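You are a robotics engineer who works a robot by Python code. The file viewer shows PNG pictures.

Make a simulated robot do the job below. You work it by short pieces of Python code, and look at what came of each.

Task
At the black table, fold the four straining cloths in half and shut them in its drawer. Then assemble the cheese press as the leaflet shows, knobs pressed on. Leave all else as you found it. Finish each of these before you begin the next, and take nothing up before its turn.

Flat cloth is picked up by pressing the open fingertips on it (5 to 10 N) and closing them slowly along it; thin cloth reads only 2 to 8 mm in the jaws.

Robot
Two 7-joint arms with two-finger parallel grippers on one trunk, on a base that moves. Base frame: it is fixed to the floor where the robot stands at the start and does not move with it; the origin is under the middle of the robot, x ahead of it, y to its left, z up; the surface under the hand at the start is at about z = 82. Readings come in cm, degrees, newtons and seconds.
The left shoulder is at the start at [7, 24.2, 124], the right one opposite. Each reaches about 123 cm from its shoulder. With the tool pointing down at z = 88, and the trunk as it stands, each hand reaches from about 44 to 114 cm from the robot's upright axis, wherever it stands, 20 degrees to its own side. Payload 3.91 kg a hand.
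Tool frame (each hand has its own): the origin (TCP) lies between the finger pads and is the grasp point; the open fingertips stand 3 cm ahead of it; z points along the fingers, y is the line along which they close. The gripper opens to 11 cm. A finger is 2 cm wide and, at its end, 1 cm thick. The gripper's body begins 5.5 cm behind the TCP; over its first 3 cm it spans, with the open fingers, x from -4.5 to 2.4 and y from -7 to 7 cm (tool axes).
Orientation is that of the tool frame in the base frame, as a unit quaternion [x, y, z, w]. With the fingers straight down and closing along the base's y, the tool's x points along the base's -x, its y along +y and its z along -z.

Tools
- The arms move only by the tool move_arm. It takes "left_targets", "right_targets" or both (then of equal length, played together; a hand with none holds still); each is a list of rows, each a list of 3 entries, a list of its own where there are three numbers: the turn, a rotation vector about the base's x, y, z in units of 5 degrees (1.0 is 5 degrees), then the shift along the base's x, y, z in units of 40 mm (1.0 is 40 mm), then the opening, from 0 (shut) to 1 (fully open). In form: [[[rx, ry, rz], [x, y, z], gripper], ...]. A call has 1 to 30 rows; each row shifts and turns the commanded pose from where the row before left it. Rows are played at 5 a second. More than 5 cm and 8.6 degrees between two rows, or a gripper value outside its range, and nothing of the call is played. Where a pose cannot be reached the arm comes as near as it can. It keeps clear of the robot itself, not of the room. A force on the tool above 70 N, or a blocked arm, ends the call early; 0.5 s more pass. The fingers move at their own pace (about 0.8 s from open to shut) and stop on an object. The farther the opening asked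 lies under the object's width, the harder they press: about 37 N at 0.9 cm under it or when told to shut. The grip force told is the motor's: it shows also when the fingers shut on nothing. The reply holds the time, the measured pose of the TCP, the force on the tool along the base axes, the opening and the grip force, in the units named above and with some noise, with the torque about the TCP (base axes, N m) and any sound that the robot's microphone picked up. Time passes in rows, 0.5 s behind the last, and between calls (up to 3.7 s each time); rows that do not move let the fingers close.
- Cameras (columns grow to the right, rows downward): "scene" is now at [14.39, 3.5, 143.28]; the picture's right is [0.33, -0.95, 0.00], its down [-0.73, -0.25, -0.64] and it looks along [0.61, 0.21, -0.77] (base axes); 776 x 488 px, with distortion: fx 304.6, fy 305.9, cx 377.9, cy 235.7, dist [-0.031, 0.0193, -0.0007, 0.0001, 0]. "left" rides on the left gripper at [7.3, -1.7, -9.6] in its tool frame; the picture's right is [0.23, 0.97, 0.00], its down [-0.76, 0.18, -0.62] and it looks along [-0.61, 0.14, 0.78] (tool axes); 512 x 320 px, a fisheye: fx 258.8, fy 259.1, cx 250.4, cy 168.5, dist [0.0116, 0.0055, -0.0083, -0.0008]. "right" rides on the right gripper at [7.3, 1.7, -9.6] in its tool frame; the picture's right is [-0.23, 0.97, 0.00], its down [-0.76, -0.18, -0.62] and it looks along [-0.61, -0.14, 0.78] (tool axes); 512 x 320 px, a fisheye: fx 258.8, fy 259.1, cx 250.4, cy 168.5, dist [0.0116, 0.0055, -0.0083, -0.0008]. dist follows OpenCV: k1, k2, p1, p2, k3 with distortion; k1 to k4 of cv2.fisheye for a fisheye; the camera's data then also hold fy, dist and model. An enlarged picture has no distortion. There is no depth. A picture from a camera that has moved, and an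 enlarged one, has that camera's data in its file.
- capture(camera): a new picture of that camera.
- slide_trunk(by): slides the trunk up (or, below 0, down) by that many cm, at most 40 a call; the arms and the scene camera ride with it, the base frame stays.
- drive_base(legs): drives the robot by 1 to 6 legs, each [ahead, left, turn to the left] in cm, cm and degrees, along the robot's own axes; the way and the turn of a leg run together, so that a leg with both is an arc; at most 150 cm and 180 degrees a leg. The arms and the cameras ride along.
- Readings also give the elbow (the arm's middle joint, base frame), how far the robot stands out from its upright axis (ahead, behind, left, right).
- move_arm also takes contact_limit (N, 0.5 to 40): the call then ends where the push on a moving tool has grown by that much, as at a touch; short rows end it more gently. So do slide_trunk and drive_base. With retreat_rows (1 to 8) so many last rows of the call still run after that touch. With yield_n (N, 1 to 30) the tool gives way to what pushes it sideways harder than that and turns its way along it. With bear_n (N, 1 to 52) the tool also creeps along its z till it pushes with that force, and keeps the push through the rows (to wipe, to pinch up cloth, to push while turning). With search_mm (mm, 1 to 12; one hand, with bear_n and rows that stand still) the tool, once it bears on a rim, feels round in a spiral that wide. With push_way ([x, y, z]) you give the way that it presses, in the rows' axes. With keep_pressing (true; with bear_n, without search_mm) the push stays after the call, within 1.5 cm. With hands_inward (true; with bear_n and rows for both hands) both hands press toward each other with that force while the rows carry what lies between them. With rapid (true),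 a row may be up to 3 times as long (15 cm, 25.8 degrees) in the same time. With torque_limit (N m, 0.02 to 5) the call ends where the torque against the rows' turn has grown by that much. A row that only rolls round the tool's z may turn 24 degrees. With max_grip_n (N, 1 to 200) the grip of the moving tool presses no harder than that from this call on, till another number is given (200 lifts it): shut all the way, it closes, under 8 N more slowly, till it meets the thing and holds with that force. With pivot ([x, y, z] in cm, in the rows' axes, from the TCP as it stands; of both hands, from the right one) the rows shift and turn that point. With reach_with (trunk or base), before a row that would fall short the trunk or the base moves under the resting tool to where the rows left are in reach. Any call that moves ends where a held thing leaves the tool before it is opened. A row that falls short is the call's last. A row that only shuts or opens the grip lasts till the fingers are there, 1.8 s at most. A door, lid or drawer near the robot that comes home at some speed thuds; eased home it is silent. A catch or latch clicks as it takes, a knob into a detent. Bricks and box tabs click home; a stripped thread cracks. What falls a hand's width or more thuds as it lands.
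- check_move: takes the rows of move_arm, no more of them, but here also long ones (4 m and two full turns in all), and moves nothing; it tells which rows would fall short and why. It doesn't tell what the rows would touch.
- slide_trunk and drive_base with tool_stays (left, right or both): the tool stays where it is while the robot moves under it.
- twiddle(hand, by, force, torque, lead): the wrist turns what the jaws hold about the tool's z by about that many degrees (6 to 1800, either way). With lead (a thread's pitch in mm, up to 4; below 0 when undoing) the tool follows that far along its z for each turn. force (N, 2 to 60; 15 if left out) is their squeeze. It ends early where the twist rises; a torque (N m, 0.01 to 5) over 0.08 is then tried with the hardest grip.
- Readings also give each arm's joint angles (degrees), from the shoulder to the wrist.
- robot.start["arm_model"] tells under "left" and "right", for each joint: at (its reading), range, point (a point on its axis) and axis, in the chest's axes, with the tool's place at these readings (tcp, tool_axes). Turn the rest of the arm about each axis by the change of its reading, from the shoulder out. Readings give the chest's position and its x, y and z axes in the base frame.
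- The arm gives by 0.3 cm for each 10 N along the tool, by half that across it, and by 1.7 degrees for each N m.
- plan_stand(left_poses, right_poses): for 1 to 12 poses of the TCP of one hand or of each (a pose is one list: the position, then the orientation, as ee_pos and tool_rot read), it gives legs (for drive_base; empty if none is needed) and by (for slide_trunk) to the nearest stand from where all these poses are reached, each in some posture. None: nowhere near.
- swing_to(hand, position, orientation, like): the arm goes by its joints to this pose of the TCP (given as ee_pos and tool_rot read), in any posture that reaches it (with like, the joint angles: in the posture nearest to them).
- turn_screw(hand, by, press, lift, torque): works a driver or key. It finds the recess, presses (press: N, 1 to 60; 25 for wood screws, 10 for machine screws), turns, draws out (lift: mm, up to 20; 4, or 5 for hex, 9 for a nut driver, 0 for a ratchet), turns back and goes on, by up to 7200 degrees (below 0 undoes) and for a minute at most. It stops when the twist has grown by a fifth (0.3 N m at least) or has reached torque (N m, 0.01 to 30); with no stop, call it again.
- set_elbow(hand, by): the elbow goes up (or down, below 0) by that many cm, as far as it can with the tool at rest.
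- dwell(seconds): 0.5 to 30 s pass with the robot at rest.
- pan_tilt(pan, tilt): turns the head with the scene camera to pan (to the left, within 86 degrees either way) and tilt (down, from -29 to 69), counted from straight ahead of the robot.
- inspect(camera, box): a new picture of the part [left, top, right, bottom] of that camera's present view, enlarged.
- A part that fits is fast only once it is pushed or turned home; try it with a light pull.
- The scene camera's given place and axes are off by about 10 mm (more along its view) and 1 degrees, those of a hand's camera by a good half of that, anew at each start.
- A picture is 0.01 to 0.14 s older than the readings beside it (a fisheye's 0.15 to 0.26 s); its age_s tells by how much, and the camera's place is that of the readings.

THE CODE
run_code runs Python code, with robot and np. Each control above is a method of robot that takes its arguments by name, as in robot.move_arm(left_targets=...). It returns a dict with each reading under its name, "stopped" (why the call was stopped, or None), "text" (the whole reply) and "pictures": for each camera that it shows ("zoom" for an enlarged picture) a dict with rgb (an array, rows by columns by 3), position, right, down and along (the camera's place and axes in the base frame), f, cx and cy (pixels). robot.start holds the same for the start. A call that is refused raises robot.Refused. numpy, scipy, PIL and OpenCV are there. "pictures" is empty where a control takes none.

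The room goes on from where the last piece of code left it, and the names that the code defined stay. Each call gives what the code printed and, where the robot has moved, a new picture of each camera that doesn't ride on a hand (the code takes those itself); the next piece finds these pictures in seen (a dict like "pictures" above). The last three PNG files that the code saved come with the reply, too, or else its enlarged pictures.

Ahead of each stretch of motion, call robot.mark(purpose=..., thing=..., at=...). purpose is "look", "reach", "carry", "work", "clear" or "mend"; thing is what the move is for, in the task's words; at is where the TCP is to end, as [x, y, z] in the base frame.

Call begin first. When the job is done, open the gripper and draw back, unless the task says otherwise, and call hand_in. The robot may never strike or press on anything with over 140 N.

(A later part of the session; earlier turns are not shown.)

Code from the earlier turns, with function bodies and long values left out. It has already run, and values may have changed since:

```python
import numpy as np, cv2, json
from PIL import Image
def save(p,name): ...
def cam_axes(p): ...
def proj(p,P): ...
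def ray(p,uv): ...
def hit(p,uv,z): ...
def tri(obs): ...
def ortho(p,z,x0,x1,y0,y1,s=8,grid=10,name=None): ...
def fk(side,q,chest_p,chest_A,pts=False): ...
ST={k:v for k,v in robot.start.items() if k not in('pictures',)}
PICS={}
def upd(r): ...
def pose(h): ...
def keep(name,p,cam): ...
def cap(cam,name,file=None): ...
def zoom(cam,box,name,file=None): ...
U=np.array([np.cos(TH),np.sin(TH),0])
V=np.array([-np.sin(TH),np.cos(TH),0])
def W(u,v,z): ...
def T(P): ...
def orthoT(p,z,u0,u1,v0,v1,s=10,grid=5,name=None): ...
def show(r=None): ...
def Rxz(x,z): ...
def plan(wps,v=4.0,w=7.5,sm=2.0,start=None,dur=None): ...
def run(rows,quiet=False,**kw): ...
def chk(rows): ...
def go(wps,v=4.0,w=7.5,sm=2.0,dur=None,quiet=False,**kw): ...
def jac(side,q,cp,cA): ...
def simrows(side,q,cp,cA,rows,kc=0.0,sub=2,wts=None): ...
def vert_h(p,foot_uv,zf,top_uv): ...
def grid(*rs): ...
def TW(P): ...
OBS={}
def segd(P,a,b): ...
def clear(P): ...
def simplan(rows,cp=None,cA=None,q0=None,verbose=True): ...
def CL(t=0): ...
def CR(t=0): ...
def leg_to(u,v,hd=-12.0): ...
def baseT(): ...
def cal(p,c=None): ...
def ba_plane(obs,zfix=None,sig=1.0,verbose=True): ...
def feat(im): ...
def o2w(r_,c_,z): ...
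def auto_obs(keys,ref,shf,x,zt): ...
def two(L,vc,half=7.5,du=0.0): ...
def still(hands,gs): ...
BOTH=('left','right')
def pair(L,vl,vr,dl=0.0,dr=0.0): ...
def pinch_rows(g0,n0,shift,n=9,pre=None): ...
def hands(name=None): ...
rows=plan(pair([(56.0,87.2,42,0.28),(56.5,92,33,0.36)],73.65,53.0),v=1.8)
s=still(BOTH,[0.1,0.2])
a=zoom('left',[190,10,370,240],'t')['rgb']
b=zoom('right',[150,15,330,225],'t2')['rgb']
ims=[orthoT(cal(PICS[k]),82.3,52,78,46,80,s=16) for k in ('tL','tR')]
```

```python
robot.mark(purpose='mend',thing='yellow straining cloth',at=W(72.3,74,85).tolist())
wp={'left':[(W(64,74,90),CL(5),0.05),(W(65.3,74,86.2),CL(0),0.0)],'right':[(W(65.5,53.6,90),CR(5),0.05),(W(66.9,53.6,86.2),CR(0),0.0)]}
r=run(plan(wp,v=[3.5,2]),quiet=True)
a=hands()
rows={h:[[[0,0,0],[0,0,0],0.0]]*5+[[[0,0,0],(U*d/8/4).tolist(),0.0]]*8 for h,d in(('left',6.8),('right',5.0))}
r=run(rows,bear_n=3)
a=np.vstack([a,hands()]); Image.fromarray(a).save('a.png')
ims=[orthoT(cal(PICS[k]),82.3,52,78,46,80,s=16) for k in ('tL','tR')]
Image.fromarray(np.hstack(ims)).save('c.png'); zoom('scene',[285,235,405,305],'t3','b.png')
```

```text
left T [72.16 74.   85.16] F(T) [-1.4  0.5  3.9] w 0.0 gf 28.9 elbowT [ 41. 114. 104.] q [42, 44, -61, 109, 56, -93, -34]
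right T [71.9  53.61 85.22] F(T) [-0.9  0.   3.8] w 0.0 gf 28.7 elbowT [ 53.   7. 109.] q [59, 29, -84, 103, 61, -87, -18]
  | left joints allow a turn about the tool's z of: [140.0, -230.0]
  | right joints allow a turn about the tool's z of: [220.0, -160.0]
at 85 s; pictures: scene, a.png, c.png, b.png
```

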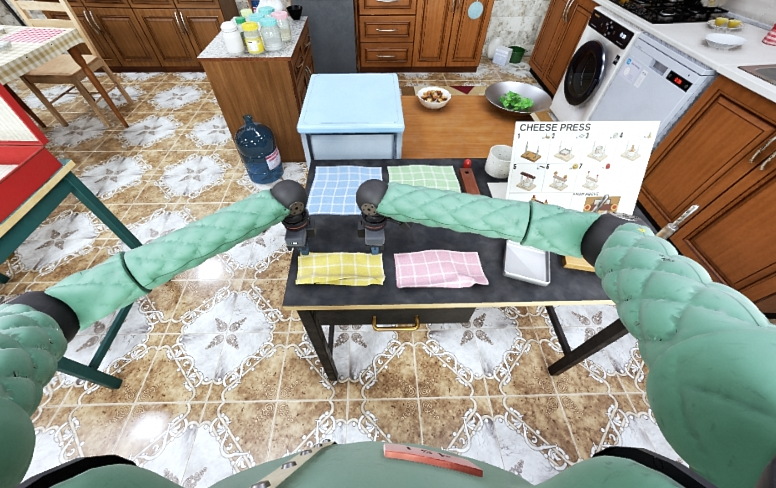

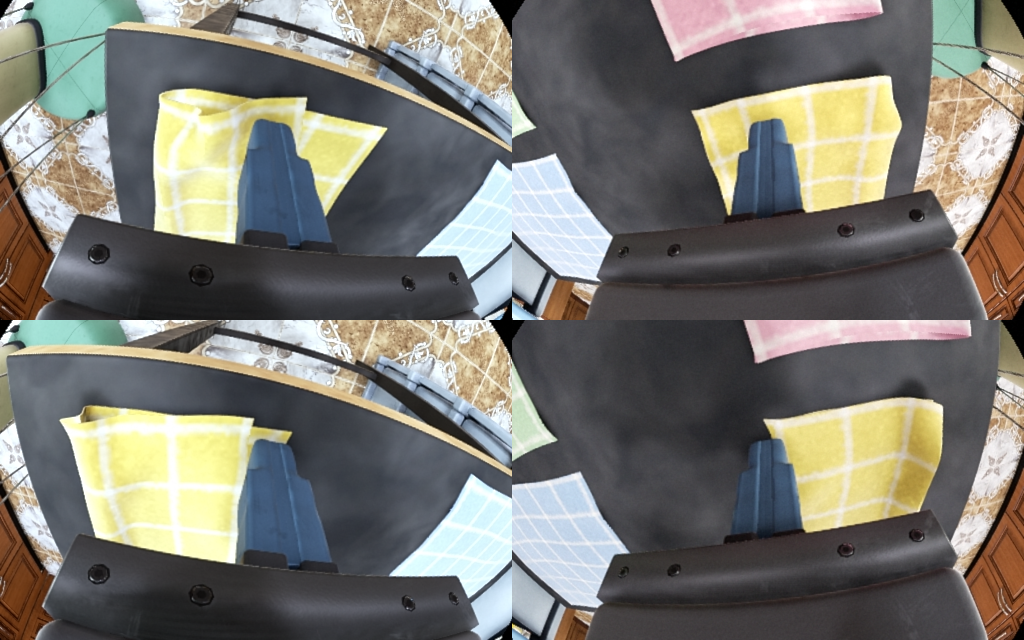

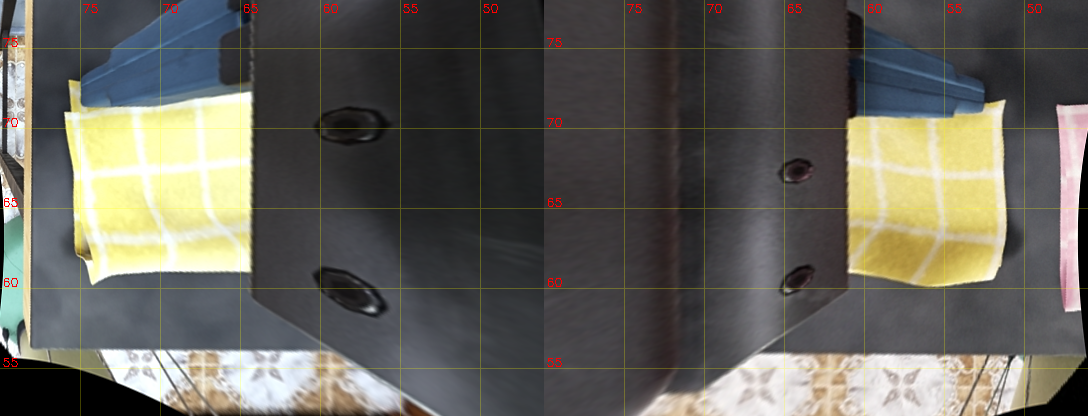

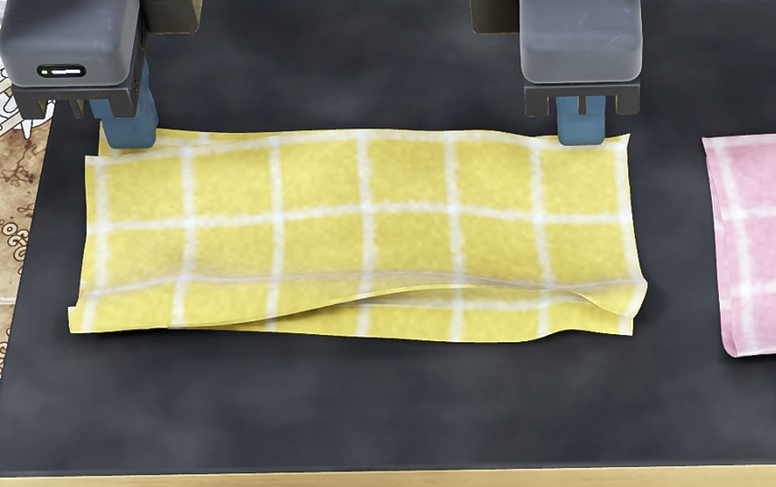

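```python
robot.mark(purpose='reach',thing='blue straining cloth',at=W(99.7,73.6,85).tolist())
wp=pair([(72.6,88.5,0,0.05),(80,91,0,0.2),(95,91,0,0.36),(99.2,88.5,0,0.36),(99.2,86.2,0,0.36)],73.6,53.1,0.5,-0.5)
rows=plan(wp,v=[2.5,4,4,3,2]); chk(rows); simplan(rows)
r=run(rows); hands('a.png')
ims=[orthoT(cal(PICS[k]),82,83,117,48,80,s=14) for k in ('tL','tR')]
Image.fromarray(np.hstack(ims)).save('c.png'); zoom('scene',[285,235,495,305],'t3','b.png')
```

```text
12 rows: every row is in reach
left end elbow [ 56.  99. 110.] clear {'box': 9} margins [109, 49, 80, 35, 100, 22, 116]
right end elbow [ 59.  21. 111.] clear {'post1': 14, 'leaflet': 15, 'box': 10} margins [105, 35, 64, 40, 98, 25, 125]
left T [99.72 73.73 86.13] F(T) [-0.1 -0.   0.2] w 3.8 gf 0.0 elbowT [ 55.  99. 108.] q [57, 25, -60, 66, 57, -90, -57]
right T [98.77 53.14 86.09] F(T) [ 0.2 -0.1  0.1] w 3.8 gf 0.0 elbowT [ 60.  20. 114.] q [67, 14, -79, 60, 68, -82, -45]
  | left joints allow a turn about the tool's z of: [120.0, -270.0]
  | right joints allow a turn about the tool's z of: [250.0, -120.0]
at 89 s; pictures: scene, a.png, c.png, b.png
```

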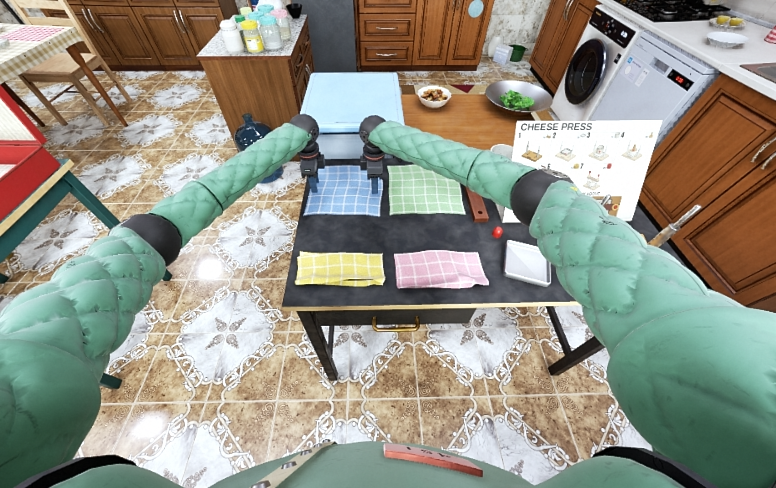

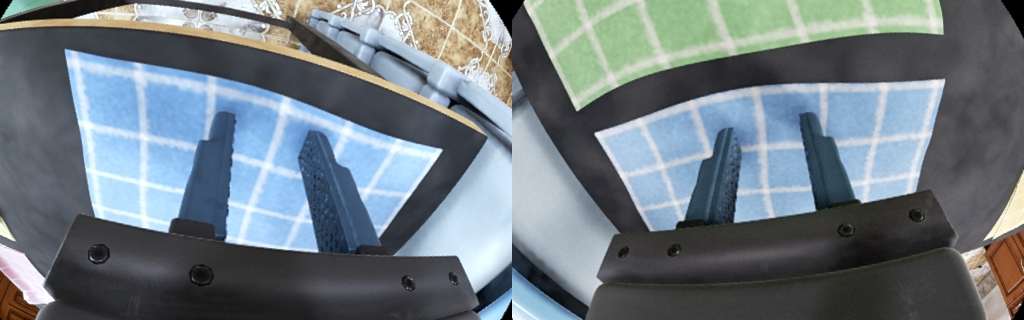

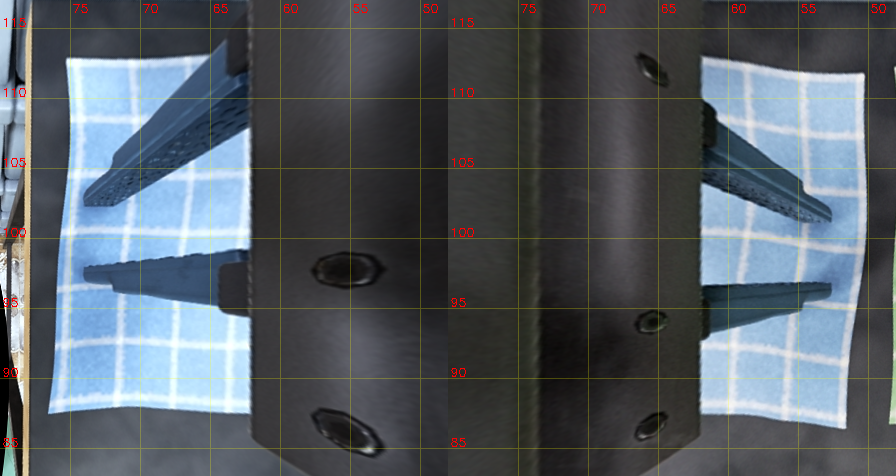

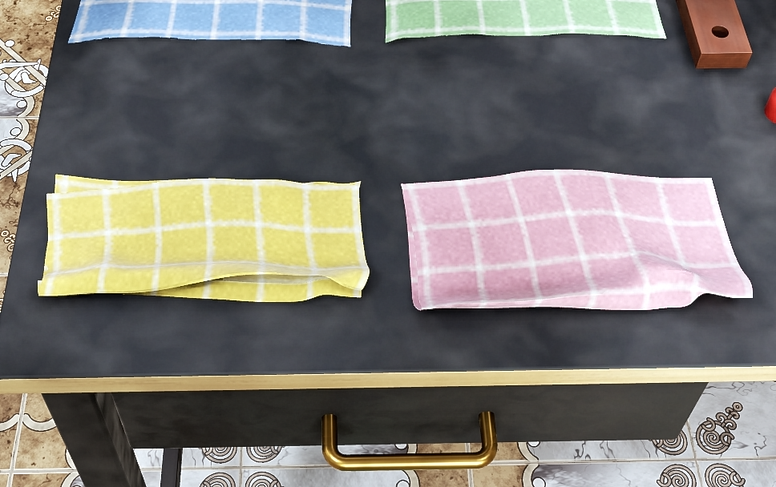

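```python
robot.mark(purpose='work',thing='blue straining cloth',at=W(99.7,73.6,85).tolist())
r=run(still(BOTH,[0.36]*6+list(np.linspace(0.36,0,10)[1:])+[0,0]),bear_n=7,quiet=True)
a=hands()
if min(ST[h+'_grip_width'] for h in BOTH)>0.05:
    pl,pr=T(pose('left')[0]),T(pose('right')[0]); dl=(pl[0]-pr[0])/2
    robot.mark(purpose='work',thing='blue straining cloth',at=W(96,73.6,97.5).tolist())
    r=run(plan(pair([(99.2,92,0,0),(98.7,97,8,0),(96,97.7,17,0)],pl[1],pr[1],dl,-dl),v=2.0)); a=np.vstack([a,hands()])
Image.fromarray(a).save('a.png'); zoom('scene',[280,130,410,230],'t','b.png')
```

```text
at 99 s; pictures: scene, a.png, b.png
```

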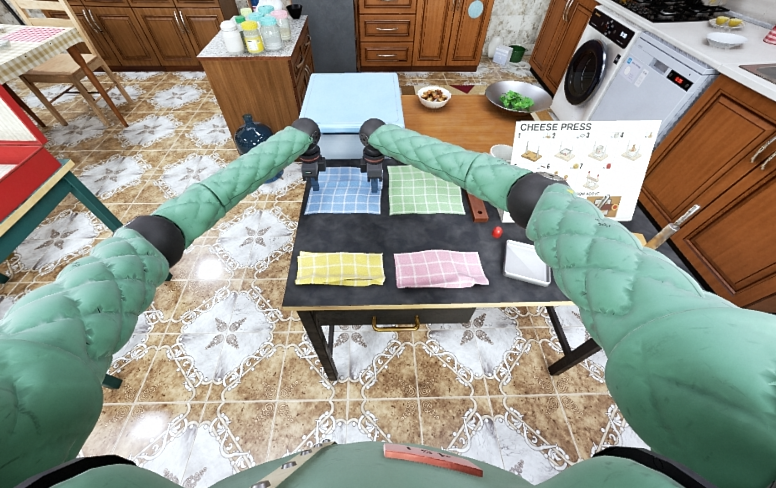

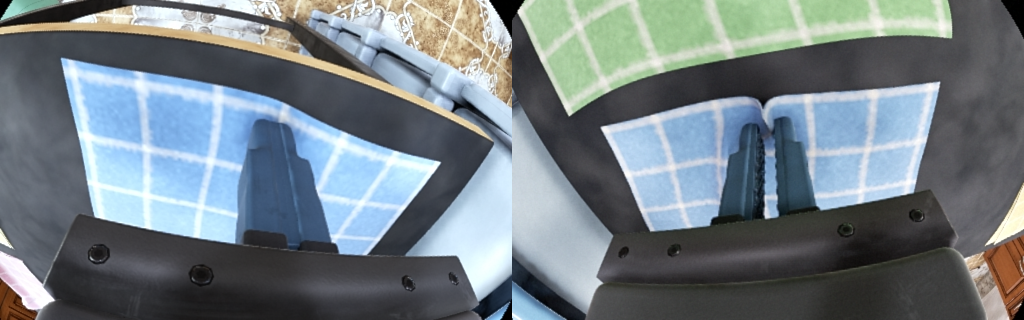

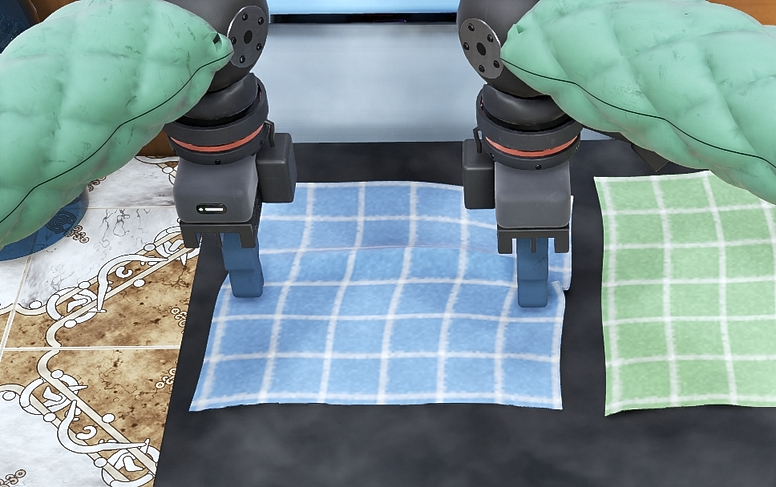

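```python
show(r); print(r['text'])
a=zoom('left',[180,60,360,200],'t')['rgb']; b=zoom('right',[170,60,340,200],'t2')['rgb']
Image.fromarray(np.hstack([a,b])).save('a.png')
ims=[orthoT(cal(PICS[k]),82,83,117,48,80,s=14) for k in ('tL','tR')]
Image.fromarray(np.hstack(ims)).save('c.png')
```

```text
left T [99.69 73.63 85.11] F(T) [-1.9 -0.4  6.5] w 0.0 gf 28.5 elbowT [ 55.  98. 108.] q [57, 24, -60, 64, 57, -89, -57]
right T [98.77 53.19 85.16] F(T) [-0.6  1.4  7.3] w 0.82 gf 13.6 elbowT [ 60.  21. 113.] q [66, 13, -79, 59, 67, -82, -46]
  | left_mean force: [-1.07, -0.1, 6.39]
  | right_mean force: [-0.03, 0.86, 6.46]
  | left joints allow a turn about the tool's z of: [110.0, -270.0]
  | right joints allow a turn about the tool's z of: [230.0, -120.0]
t: 98.7
left_ee_pos: [112.82, 51.29, 85.11]
left_tool_rot: [0.778, 0.628, 0.002, -0.002]
left_contact_force: [-1.9, 0.0, 6.5]
left_mean force: [-1.07, -0.1, 6.39]
left_moment: [0.06, 0.06, 0.0]
left_grip_width: 0.0
left_finger_force: 28.5
left_joint angles: [57.1, 24.5, -60.4, 64.4, 56.7, -88.9, -57.2]
left_elbow: [74.3, 84.4, 108.0]
right_ee_pos: [107.67, 31.49, 85.16]
right_tool_rot: [-0.631, 0.776, 0.001, 0.0]
right_contact_force: [-0.3, 1.5, 7.3]
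right_mean force: [-0.03, 0.86, 6.46]
right_moment: [-0.01, 0.07, 0.02]
right_grip_width: 0.82
right_finger_force: 13.6
right_joint angles: [66.3, 13.3, -79.1, 59.0, 67.4, -82.1, -45.8]
right_elbow: [63.1, 8.1, 113.1]
left joints allow a turn about the tool's z of: [110.0, -270.0]
right joints allow a turn about the tool's z of: [230.0, -120.0]
trunk travel left (down, up): [-78.5, 15.5]
robot x, y, heading: [15.69, 53.01, -12.7]
stands out: [101.0, 27.0, 54.0, 42.0]
chest position: [16.87, 52.63, 133.85]
chest axes: [[0.9756, -0.2194, -0.0104], [0.2194, 0.9756, -0.0011], [0.0104, -0.0012, 0.9999]]
head pan, tilt: [-0.1, 50.1]
at 99 s; pictures: a.png, c.png
```

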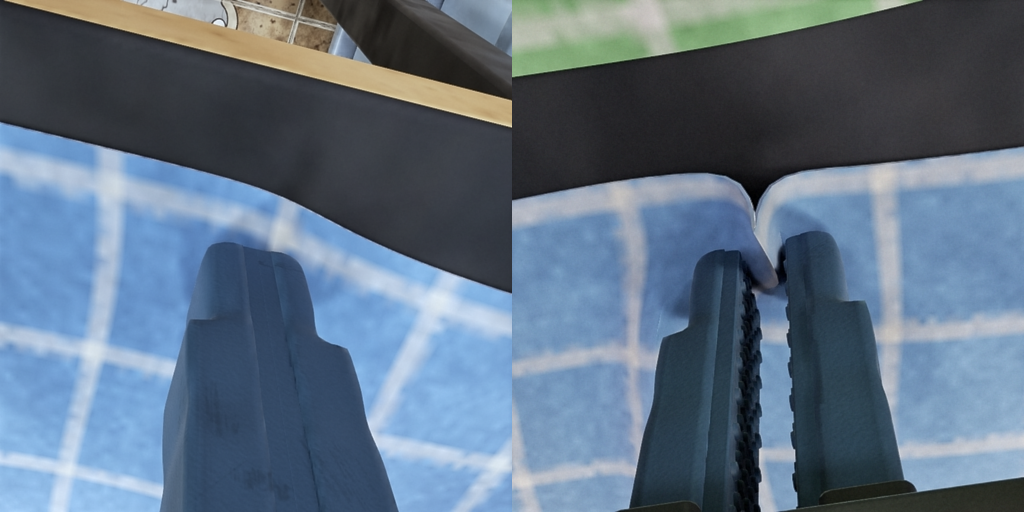

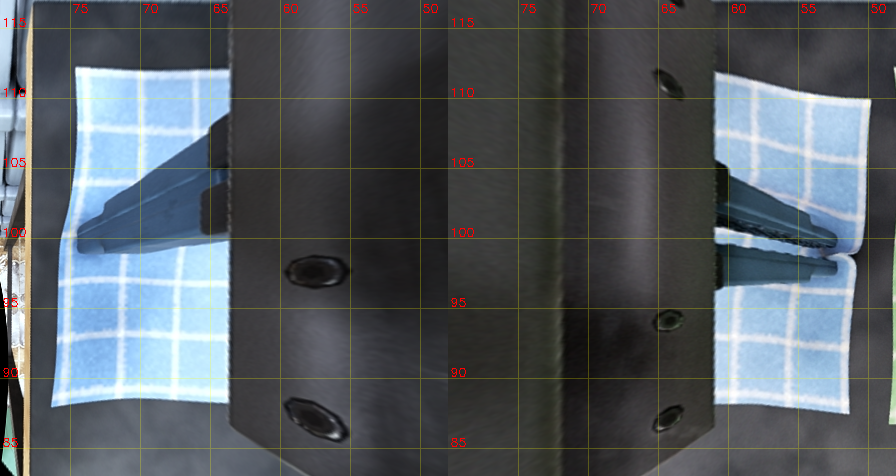

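```python
robot.mark(purpose='mend',thing='blue straining cloth',at=W(99.8,73.4,85).tolist())
rows={'left':[[[0,0,0],[0,0,0.9/4],0.0],[[0,0,0],(-0.2*V/4).tolist(),0.25],[[0,0,0],[0,0,0],0.42],[[0,0,0],[0,0,0],0.42]],'right':[[[0,0,0],[0,0,0],0.0]]*4}
r=run(rows)
r=run(still(['left'],[0.42]*6+list(np.linspace(0.42,0,13)[1:])+[0,0]),bear_n=9.5)
hands('a.png')
ims=[orthoT(cal(PICS[k]),82,83,117,48,80,s=14) for k in ('tL','tR')]
Image.fromarray(np.hstack(ims)).save('c.png')
```

```text
left T [99.68 73.5  85.7 ] F(T) [-0.1 -0.1  0. ] w 4.59 gf 0.0 elbowT [ 55.  98. 108.] q [57, 25, -60, 65, 57, -89, -57]
right T [98.79 53.18 85.16] F(T) [-0.6  1.4  6.7] w 0.79 gf 12.4 elbowT [ 60.  21. 113.] q [66, 13, -79, 59, 67, -82, -46]
  | left_mean force: [-0.06, -0.08, -0.07]
  | right_mean force: [-0.29, 1.57, 6.68]
  | left joints allow a turn about the tool's z of: [120.0, -270.0]
  | right joints allow a turn about the tool's z of: [230.0, -120.0]
left T [99.77 73.43 85.11] F(T) [ 1.1 -1.2  9.2] w 0.46 gf 6.3 elbowT [ 55.  98. 108.] q [57, 24, -60, 64, 56, -89, -57]
right T [98.78 53.18 85.16] F(T) [0.1 1.9 6.3] w 0.79 gf 12.6 elbowT [ 60.  21. 113.] q [66, 13, -79, 59, 67, -82, -46]
  | left_mean force: [0.24, -0.57, 9.1]
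  | right_mean force: [0.44, 1.64, 6.43]
  | left joints allow a turn about the tool's z of: [110.0, -270.0]
at 111 s; pictures: scene, a.png, c.png
```

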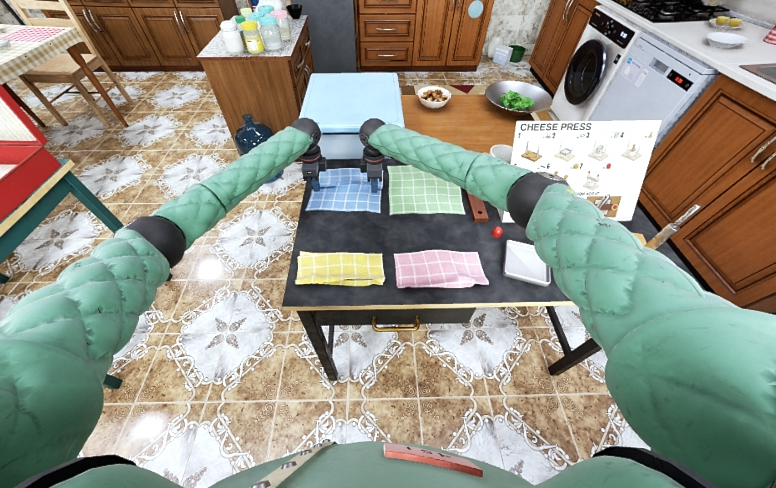

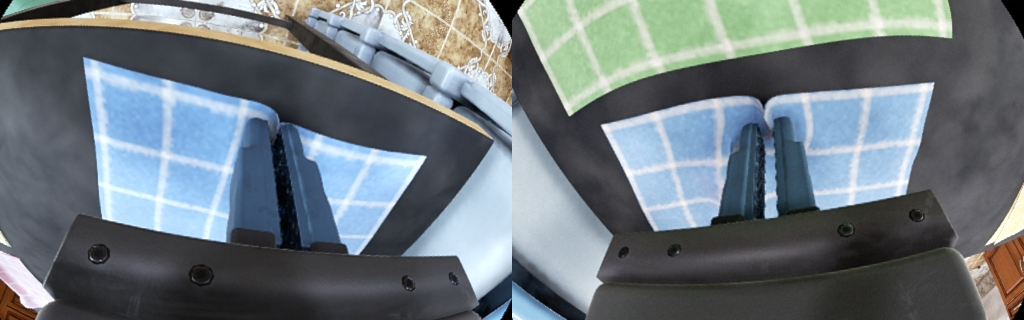

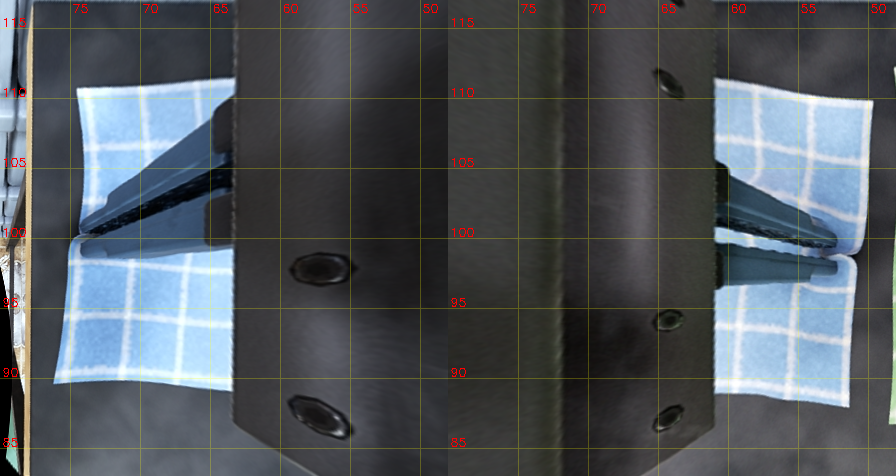

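```python
robot.mark(purpose='work',thing='blue straining cloth',at=W(99.8,73.4,85.2).tolist())
rows={'left':[[[0,0,0],[0,0,0.25/4],0.0]]+[[[0,0,0],[0,0,0],0.0]]*2,'right':[[[0,0,0],[0,0,0.18/4],0.0]]+[[[0,0,0],[0,0,0],0.0]]*2}
r=run(rows); hands('a.png')
```

```text
left T [99.79 73.43 85.11] F(T) [ 2.  -1.4  5.1] w 0.43 gf 4.7 elbowT [ 55.  98. 108.] q [57, 24, -60, 65, 56, -89, -57]
right T [98.78 53.18 85.17] F(T) [-0.6  1.8  4.8] w 0.79 gf 12.6 elbowT [ 60.  21. 113.] q [66, 13, -79, 59, 67, -82, -46]
  | left_mean force: [1.54, -1.76, 5.57]
  | right_mean force: [-0.44, 1.9, 5.17]
  | left joints allow a turn about the tool's z of: [110.0, -270.0]
  | right joints allow a turn about the tool's z of: [230.0, -120.0]
at 112 s; pictures: scene, a.png
```

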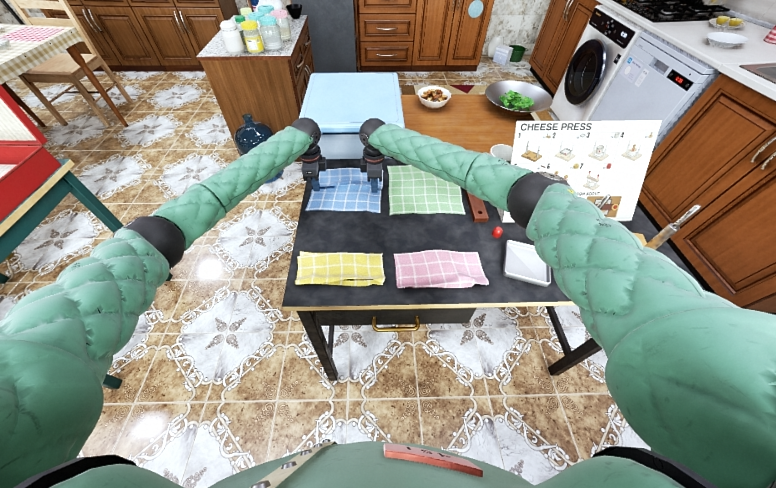

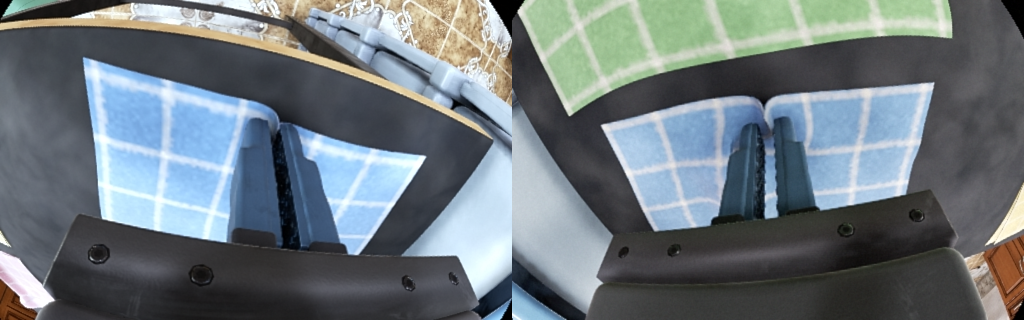

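```python
r=run(still(BOTH,[0.12,0.0,0.0]),bear_n=6); hands('a.png')
```

```text
left T [99.74 73.45 85.11] F(T) [0.4 1.1 7.3] w 0.23 gf 9.5 elbowT [ 55.  98. 108.] q [57, 24, -60, 65, 56, -89, -57]
right T [98.76 53.17 85.19] F(T) [0.7 2.3 3.6] w 0.73 gf 14.5 elbowT [ 60.  21. 113.] q [66, 13, -79, 59, 67, -82, -46]
  | left_mean force: [1.23, -0.77, 5.95]
  | right_mean force: [0.06, 1.64, 5.96]
  | left joints allow a turn about the tool's z of: [110.0, -270.0]
  | right joints allow a turn about the tool's z of: [230.0, -120.0]
at 118 s; pictures: scene, a.png
```

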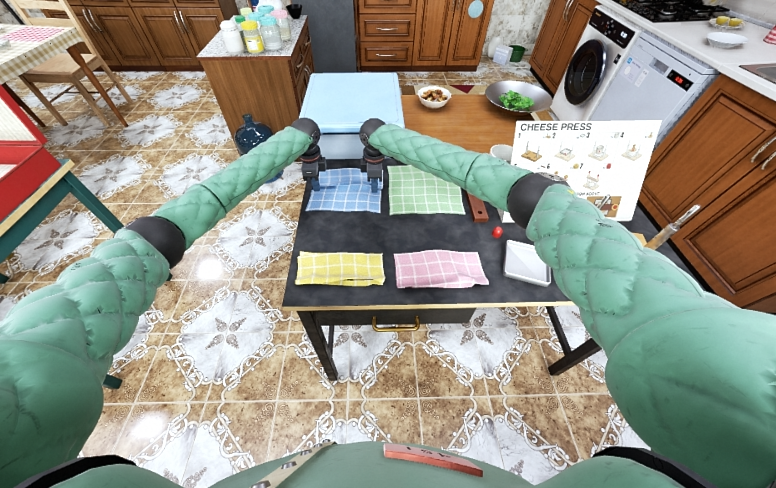

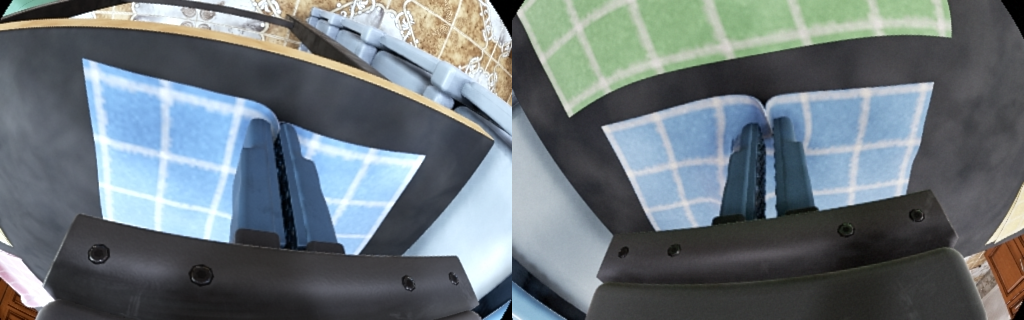

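```python
pl,pr=T(pose('left')[0]),T(pose('right')[0]); dl=(pl[0]-pr[0])/2
robot.mark(purpose='work',thing='blue straining cloth',at=W(96,73.6,97.5).tolist())
r=run(plan(pair([(99.25,90,0,0)],pl[1],pr[1],dl,-dl),v=1.5)); hands('a.png'); zoom('scene',[280,130,410,230],'t','b.png')
```

```text
left T [99.66 73.54 89.66] F(T) [ 0.1 -0.1 -0.1] w 0.23 gf 9.2 elbowT [ 55.  99. 109.] q [58, 26, -59, 68, 57, -93, -56]
right T [98.78 53.1  89.75] F(T) [ 0.1  0.1 -0.3] w 0.17 gf 37.2 elbowT [ 60.  20. 115.] q [68, 15, -78, 63, 68, -86, -44]
  | left joints allow a turn about the tool's z of: [120.0, -270.0]
  | right joints allow a turn about the tool's z of: [250.0, -120.0]
at 119 s; pictures: scene, a.png, b.png
```

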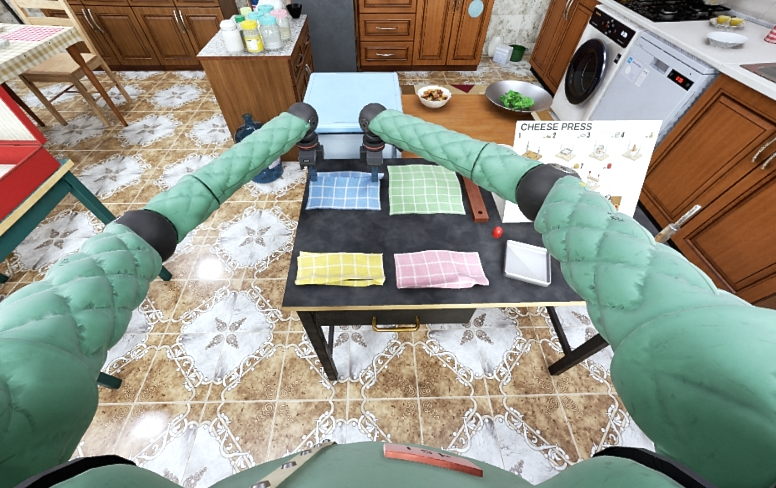

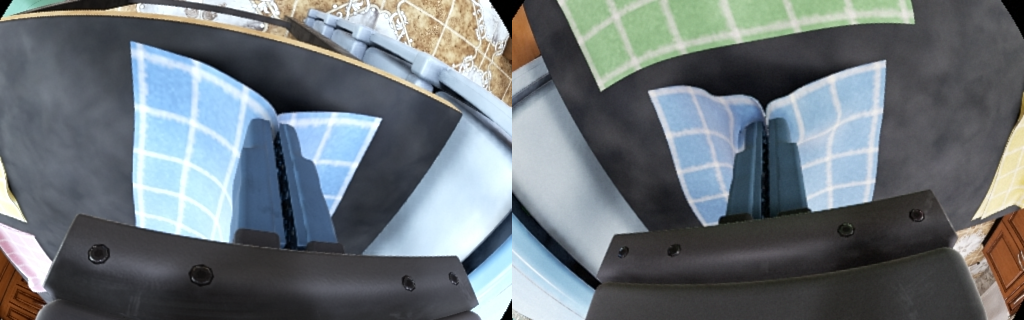

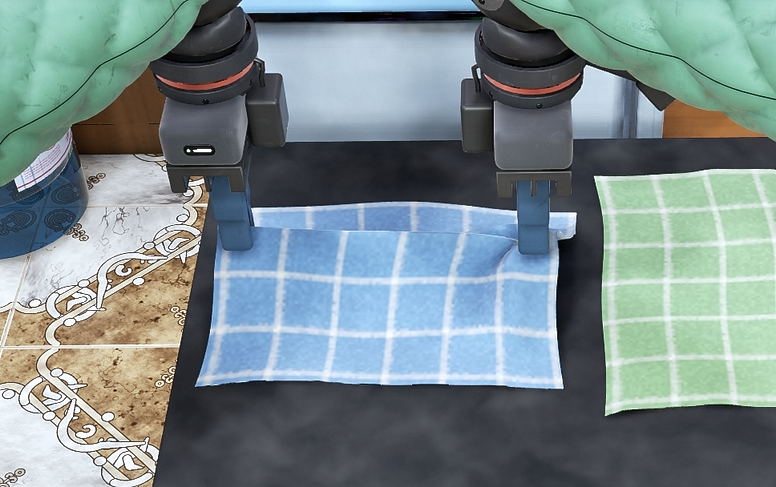

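```python
r=run(plan(pair([(99.0,97,8,0),(96,98,17,0)],pl[1]+0.1,pr[1]-0.1,dl,-dl),v=2.0)); hands('a.png'); zoom('scene',[280,130,410,230],'t','b.png')
```

```text
left T [96.53 73.5  98.  ] F(T) [-0.3  0.3  0.2] w 0.23 gf 9.3 elbowT [ 52. 106. 110.] q [57, 33, -57, 88, 49, -88, -47]
right T [95.44 53.07 98.09] F(T) [-0.   0.2 -0.1] w 0.17 gf 36.5 elbowT [ 59.  12. 117.] q [70, 23, -78, 83, 57, -82, -31]
  | left joints allow a turn about the tool's z of: [130.0, -270.0]
  | right joints allow a turn about the tool's z of: [250.0, -140.0]
at 122 s; pictures: scene, a.png, b.png
```

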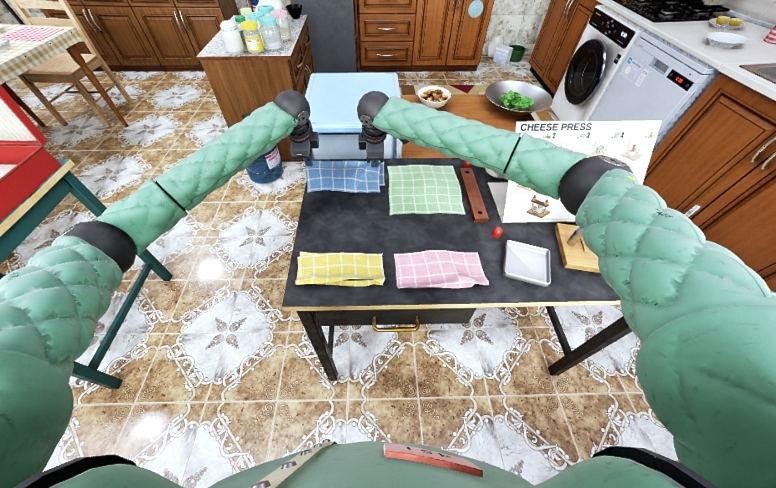

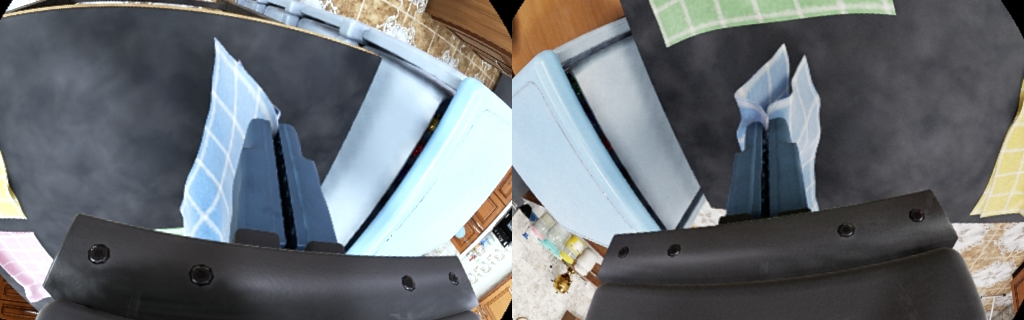

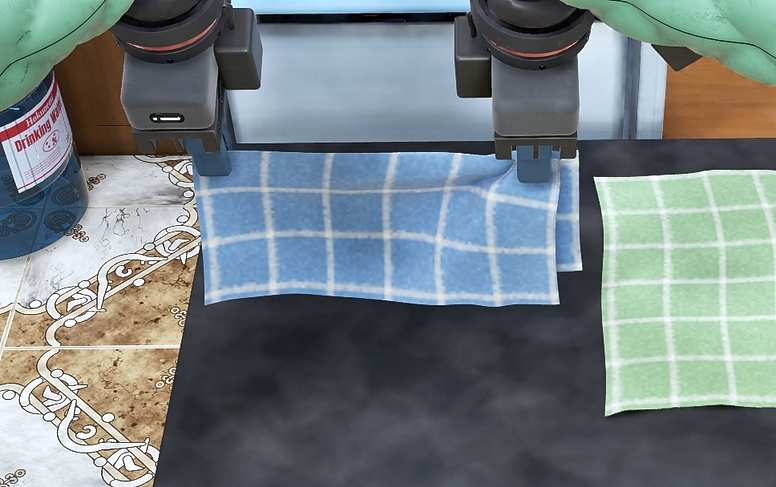

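```python
def laydown(uf,vl,vr,z0=82.0,u0=None):
    return plan(pair([(uf+15.5,z0+12.7,23,0),(uf+6,z0+6.3,36,0),(uf,z0+3.9,42,0)],vl,vr),v=2.0)
robot.mark(purpose='work',thing='blue straining cloth',at=W(77.5,73.5,86).tolist())
rows=laydown(77.5,73.55,53.05); chk(rows); simplan(rows); r=run(rows,quiet=True)
robot.mark(purpose='clear',thing='blue straining cloth',at=W(75,73.5,92).tolist())
rows=plan(pair([(74.8,87.3,42,0.28),(76,92,30,0.4)],73.55,53.05),v=1.8)
s=still(BOTH,[0.12,0.2]); r=run({h:s[h]+[[x[0],x[1],max(x[2],0.2)] for x in rows[h]] for h in BOTH})
hands()
a=zoom('left',[190,10,370,240],'t')['rgb']; b=zoom('right',[150,15,330,225],'t2')['rgb']
Image.fromarray(np.hstack([a,b])).save('a.png')
ims=[orthoT(cal(PICS[k]),82.3,70,96,46,80,s=16) for k in ('tL','tR')]
Image.fromarray(np.hstack(ims)).save('c.png')
Z8=zoom('scene',[480,105,680,245],'Z8','b.png')
print('leaflet top-left',T(tri([(cal(PICS['S2']),(401,80)),(cal(PICS['Z7']),(489,35))])[0]).round(1))
```

```text
14 rows: every row is in reach
left end elbow [ 38. 116. 104.] clear {'table': 13} margins [104, 57, 81, 29, 114, 28, 126]
right end elbow [ 46.   6. 100.] clear {'post1': 14, 'table': 9} margins [101, 46, 70, 34, 109, 33, 141]
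left T [76.01 73.55 91.96] F(T) [-0.   0.6  0.4] w 4.32 gf 0.0 elbowT [ 39. 116. 105.] q [40, 46, -59, 118, 31, -82, -29]
right T [76.   53.09 92.02] F(T) [-0.1 -0.1  0.3] w 4.29 gf 0.1 elbowT [ 53.   5. 111.] q [61, 32, -85, 112, 33, -84, -10]
  | left joints allow a turn about the tool's z of: [190.0, -220.0]
  | right joints allow a turn about the tool's z of: [240.0, -210.0]
leaflet top-left [ 97.6  12.6 108.3]
at 129 s; pictures: scene, a.png, c.png, b.png
```

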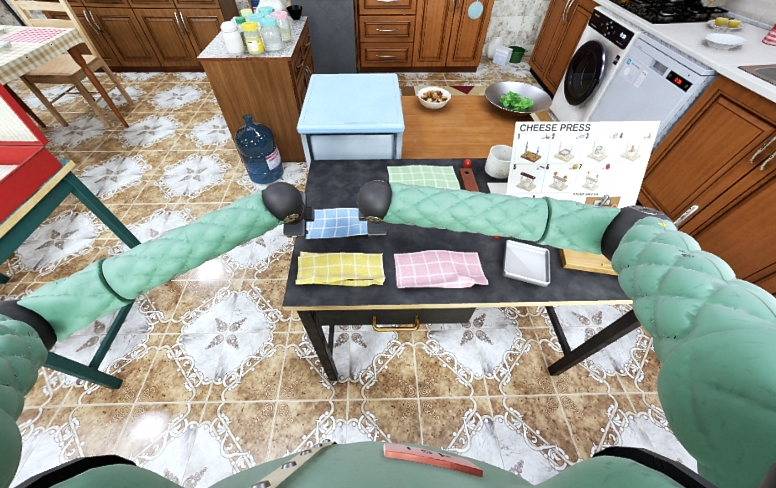

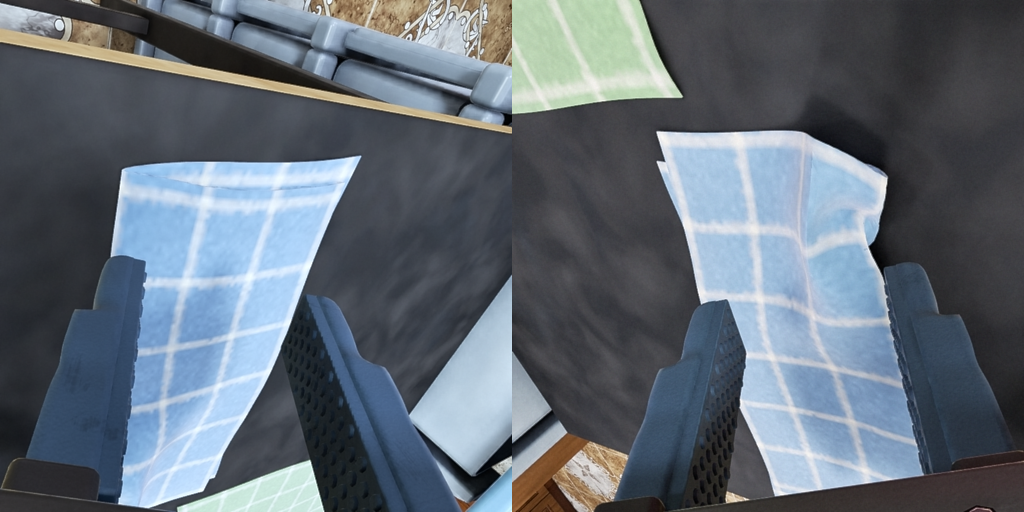

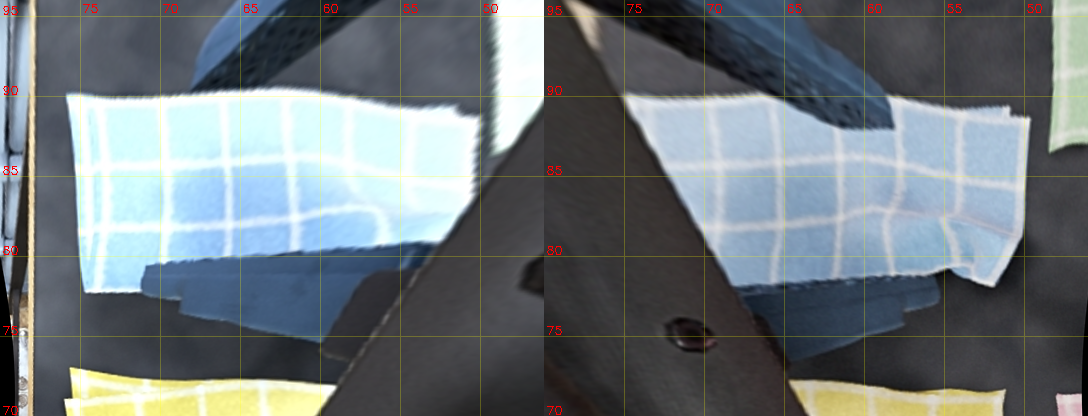

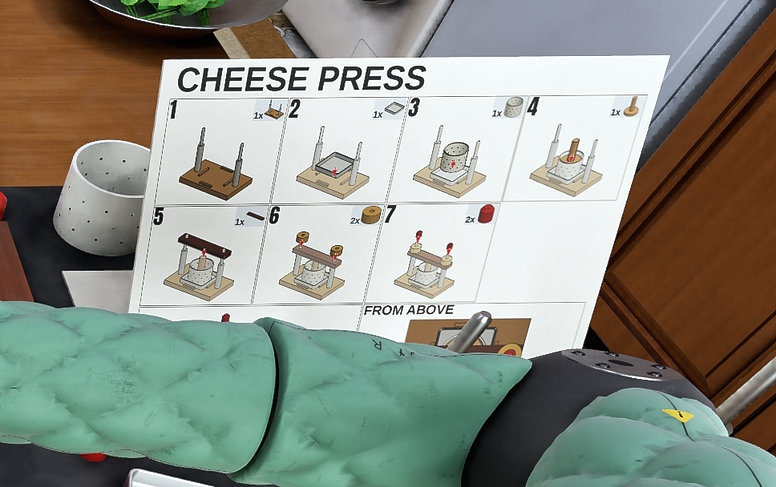

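```python
Z4c=cal(PICS['Z4']); print(vert_h(Z4c,(291,295),84,(324,161)),vert_h(Z4c,(469,348),84,(546,216)), T(hit(Z4c,[(497,277),(164,232)],82)).round(1))
OBS['post1']=TW([[73.6,-3.8,z] for z in np.arange(84,104,1.)]); OBS['post2']=TW([[69.7,-23.3,z] for z in np.arange(84,104,1.)])
OBS['leaflet']=TW([[83.5+14*s,v,82+26.5*s] for s in np.linspace(0,1,15) for v in np.linspace(-28.5,12.8,21)])
wp={'left':[(W(88,56,92),CL(12),0.4),(W(99.4,46.0,89.5),CL(0),0.4),(W(99.4,46.0,86.2),CL(0),0.4)],
    'right':[(W(88,35.5,92),CR(12),0.4),(W(99.1,25.7,89.5),CR(0),0.4),(W(99.1,25.7,86.2),CR(0),0.4)]}
rows=plan(wp,v=[4,3.5,2]); chk(rows); simplan(rows)
```

```text
(array([72.9, -4.4, 84. ]), array([ 72.9,  -4.3, 102.9])) (array([ 68.7, -24.1,  84. ]), array([ 68.7, -24. , 102.9])) [[ 82.9 -29.5  82. ]
 [ 82.9  12.4  82. ]]
14 rows: every row is in reach
left end elbow [ 60.  77. 110.] clear {'box': 9} margins [106, 26, 78, 27, 107, 25, 125]
right end elbow [ 53.   5. 111.] clear {'post1': 7, 'leaflet': 4} margins [108, 54, 64, 32, 98, 29, 110]
at 129 s; pictures: scene
```

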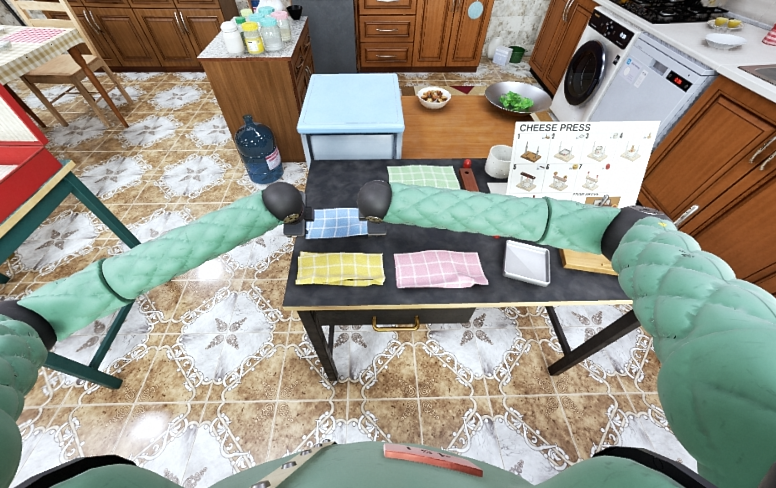

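```python
robot.mark(purpose='reach',thing='green straining cloth',at=W(99.4,46,85).tolist())
r=run(rows); cap('right','R6'); cap('left','L6'); hands('a.png')
ims=[orthoT(cal(PICS[k]),82,83,117,18,52,s=14) for k in ('tL','tR')]
Image.fromarray(np.hstack(ims)).save('c.png'); zoom('scene',[290,195,495,305],'t3','b.png')
```

```text
left T [99.4  46.06 86.14] F(T) [-0.1 -0.1  0.1] w 4.32 gf 0.1 elbowT [ 59.  78. 108.] q [60, 3, -61, 52, 50, -90, -48]
right T [99.05 25.69 86.17] F(T) [ 0.6 -0.3 -0.1] w 4.29 gf 0.1 elbowT [ 54.   3. 116.] q [66, 33, -78, 66, 72, -80, -58]
  | left joints allow a turn about the tool's z of: [120.0, -240.0]
  | right joints allow a turn about the tool's z of: [240.0, -110.0]
at 133 s; pictures: scene, a.png, c.png, b.png
```

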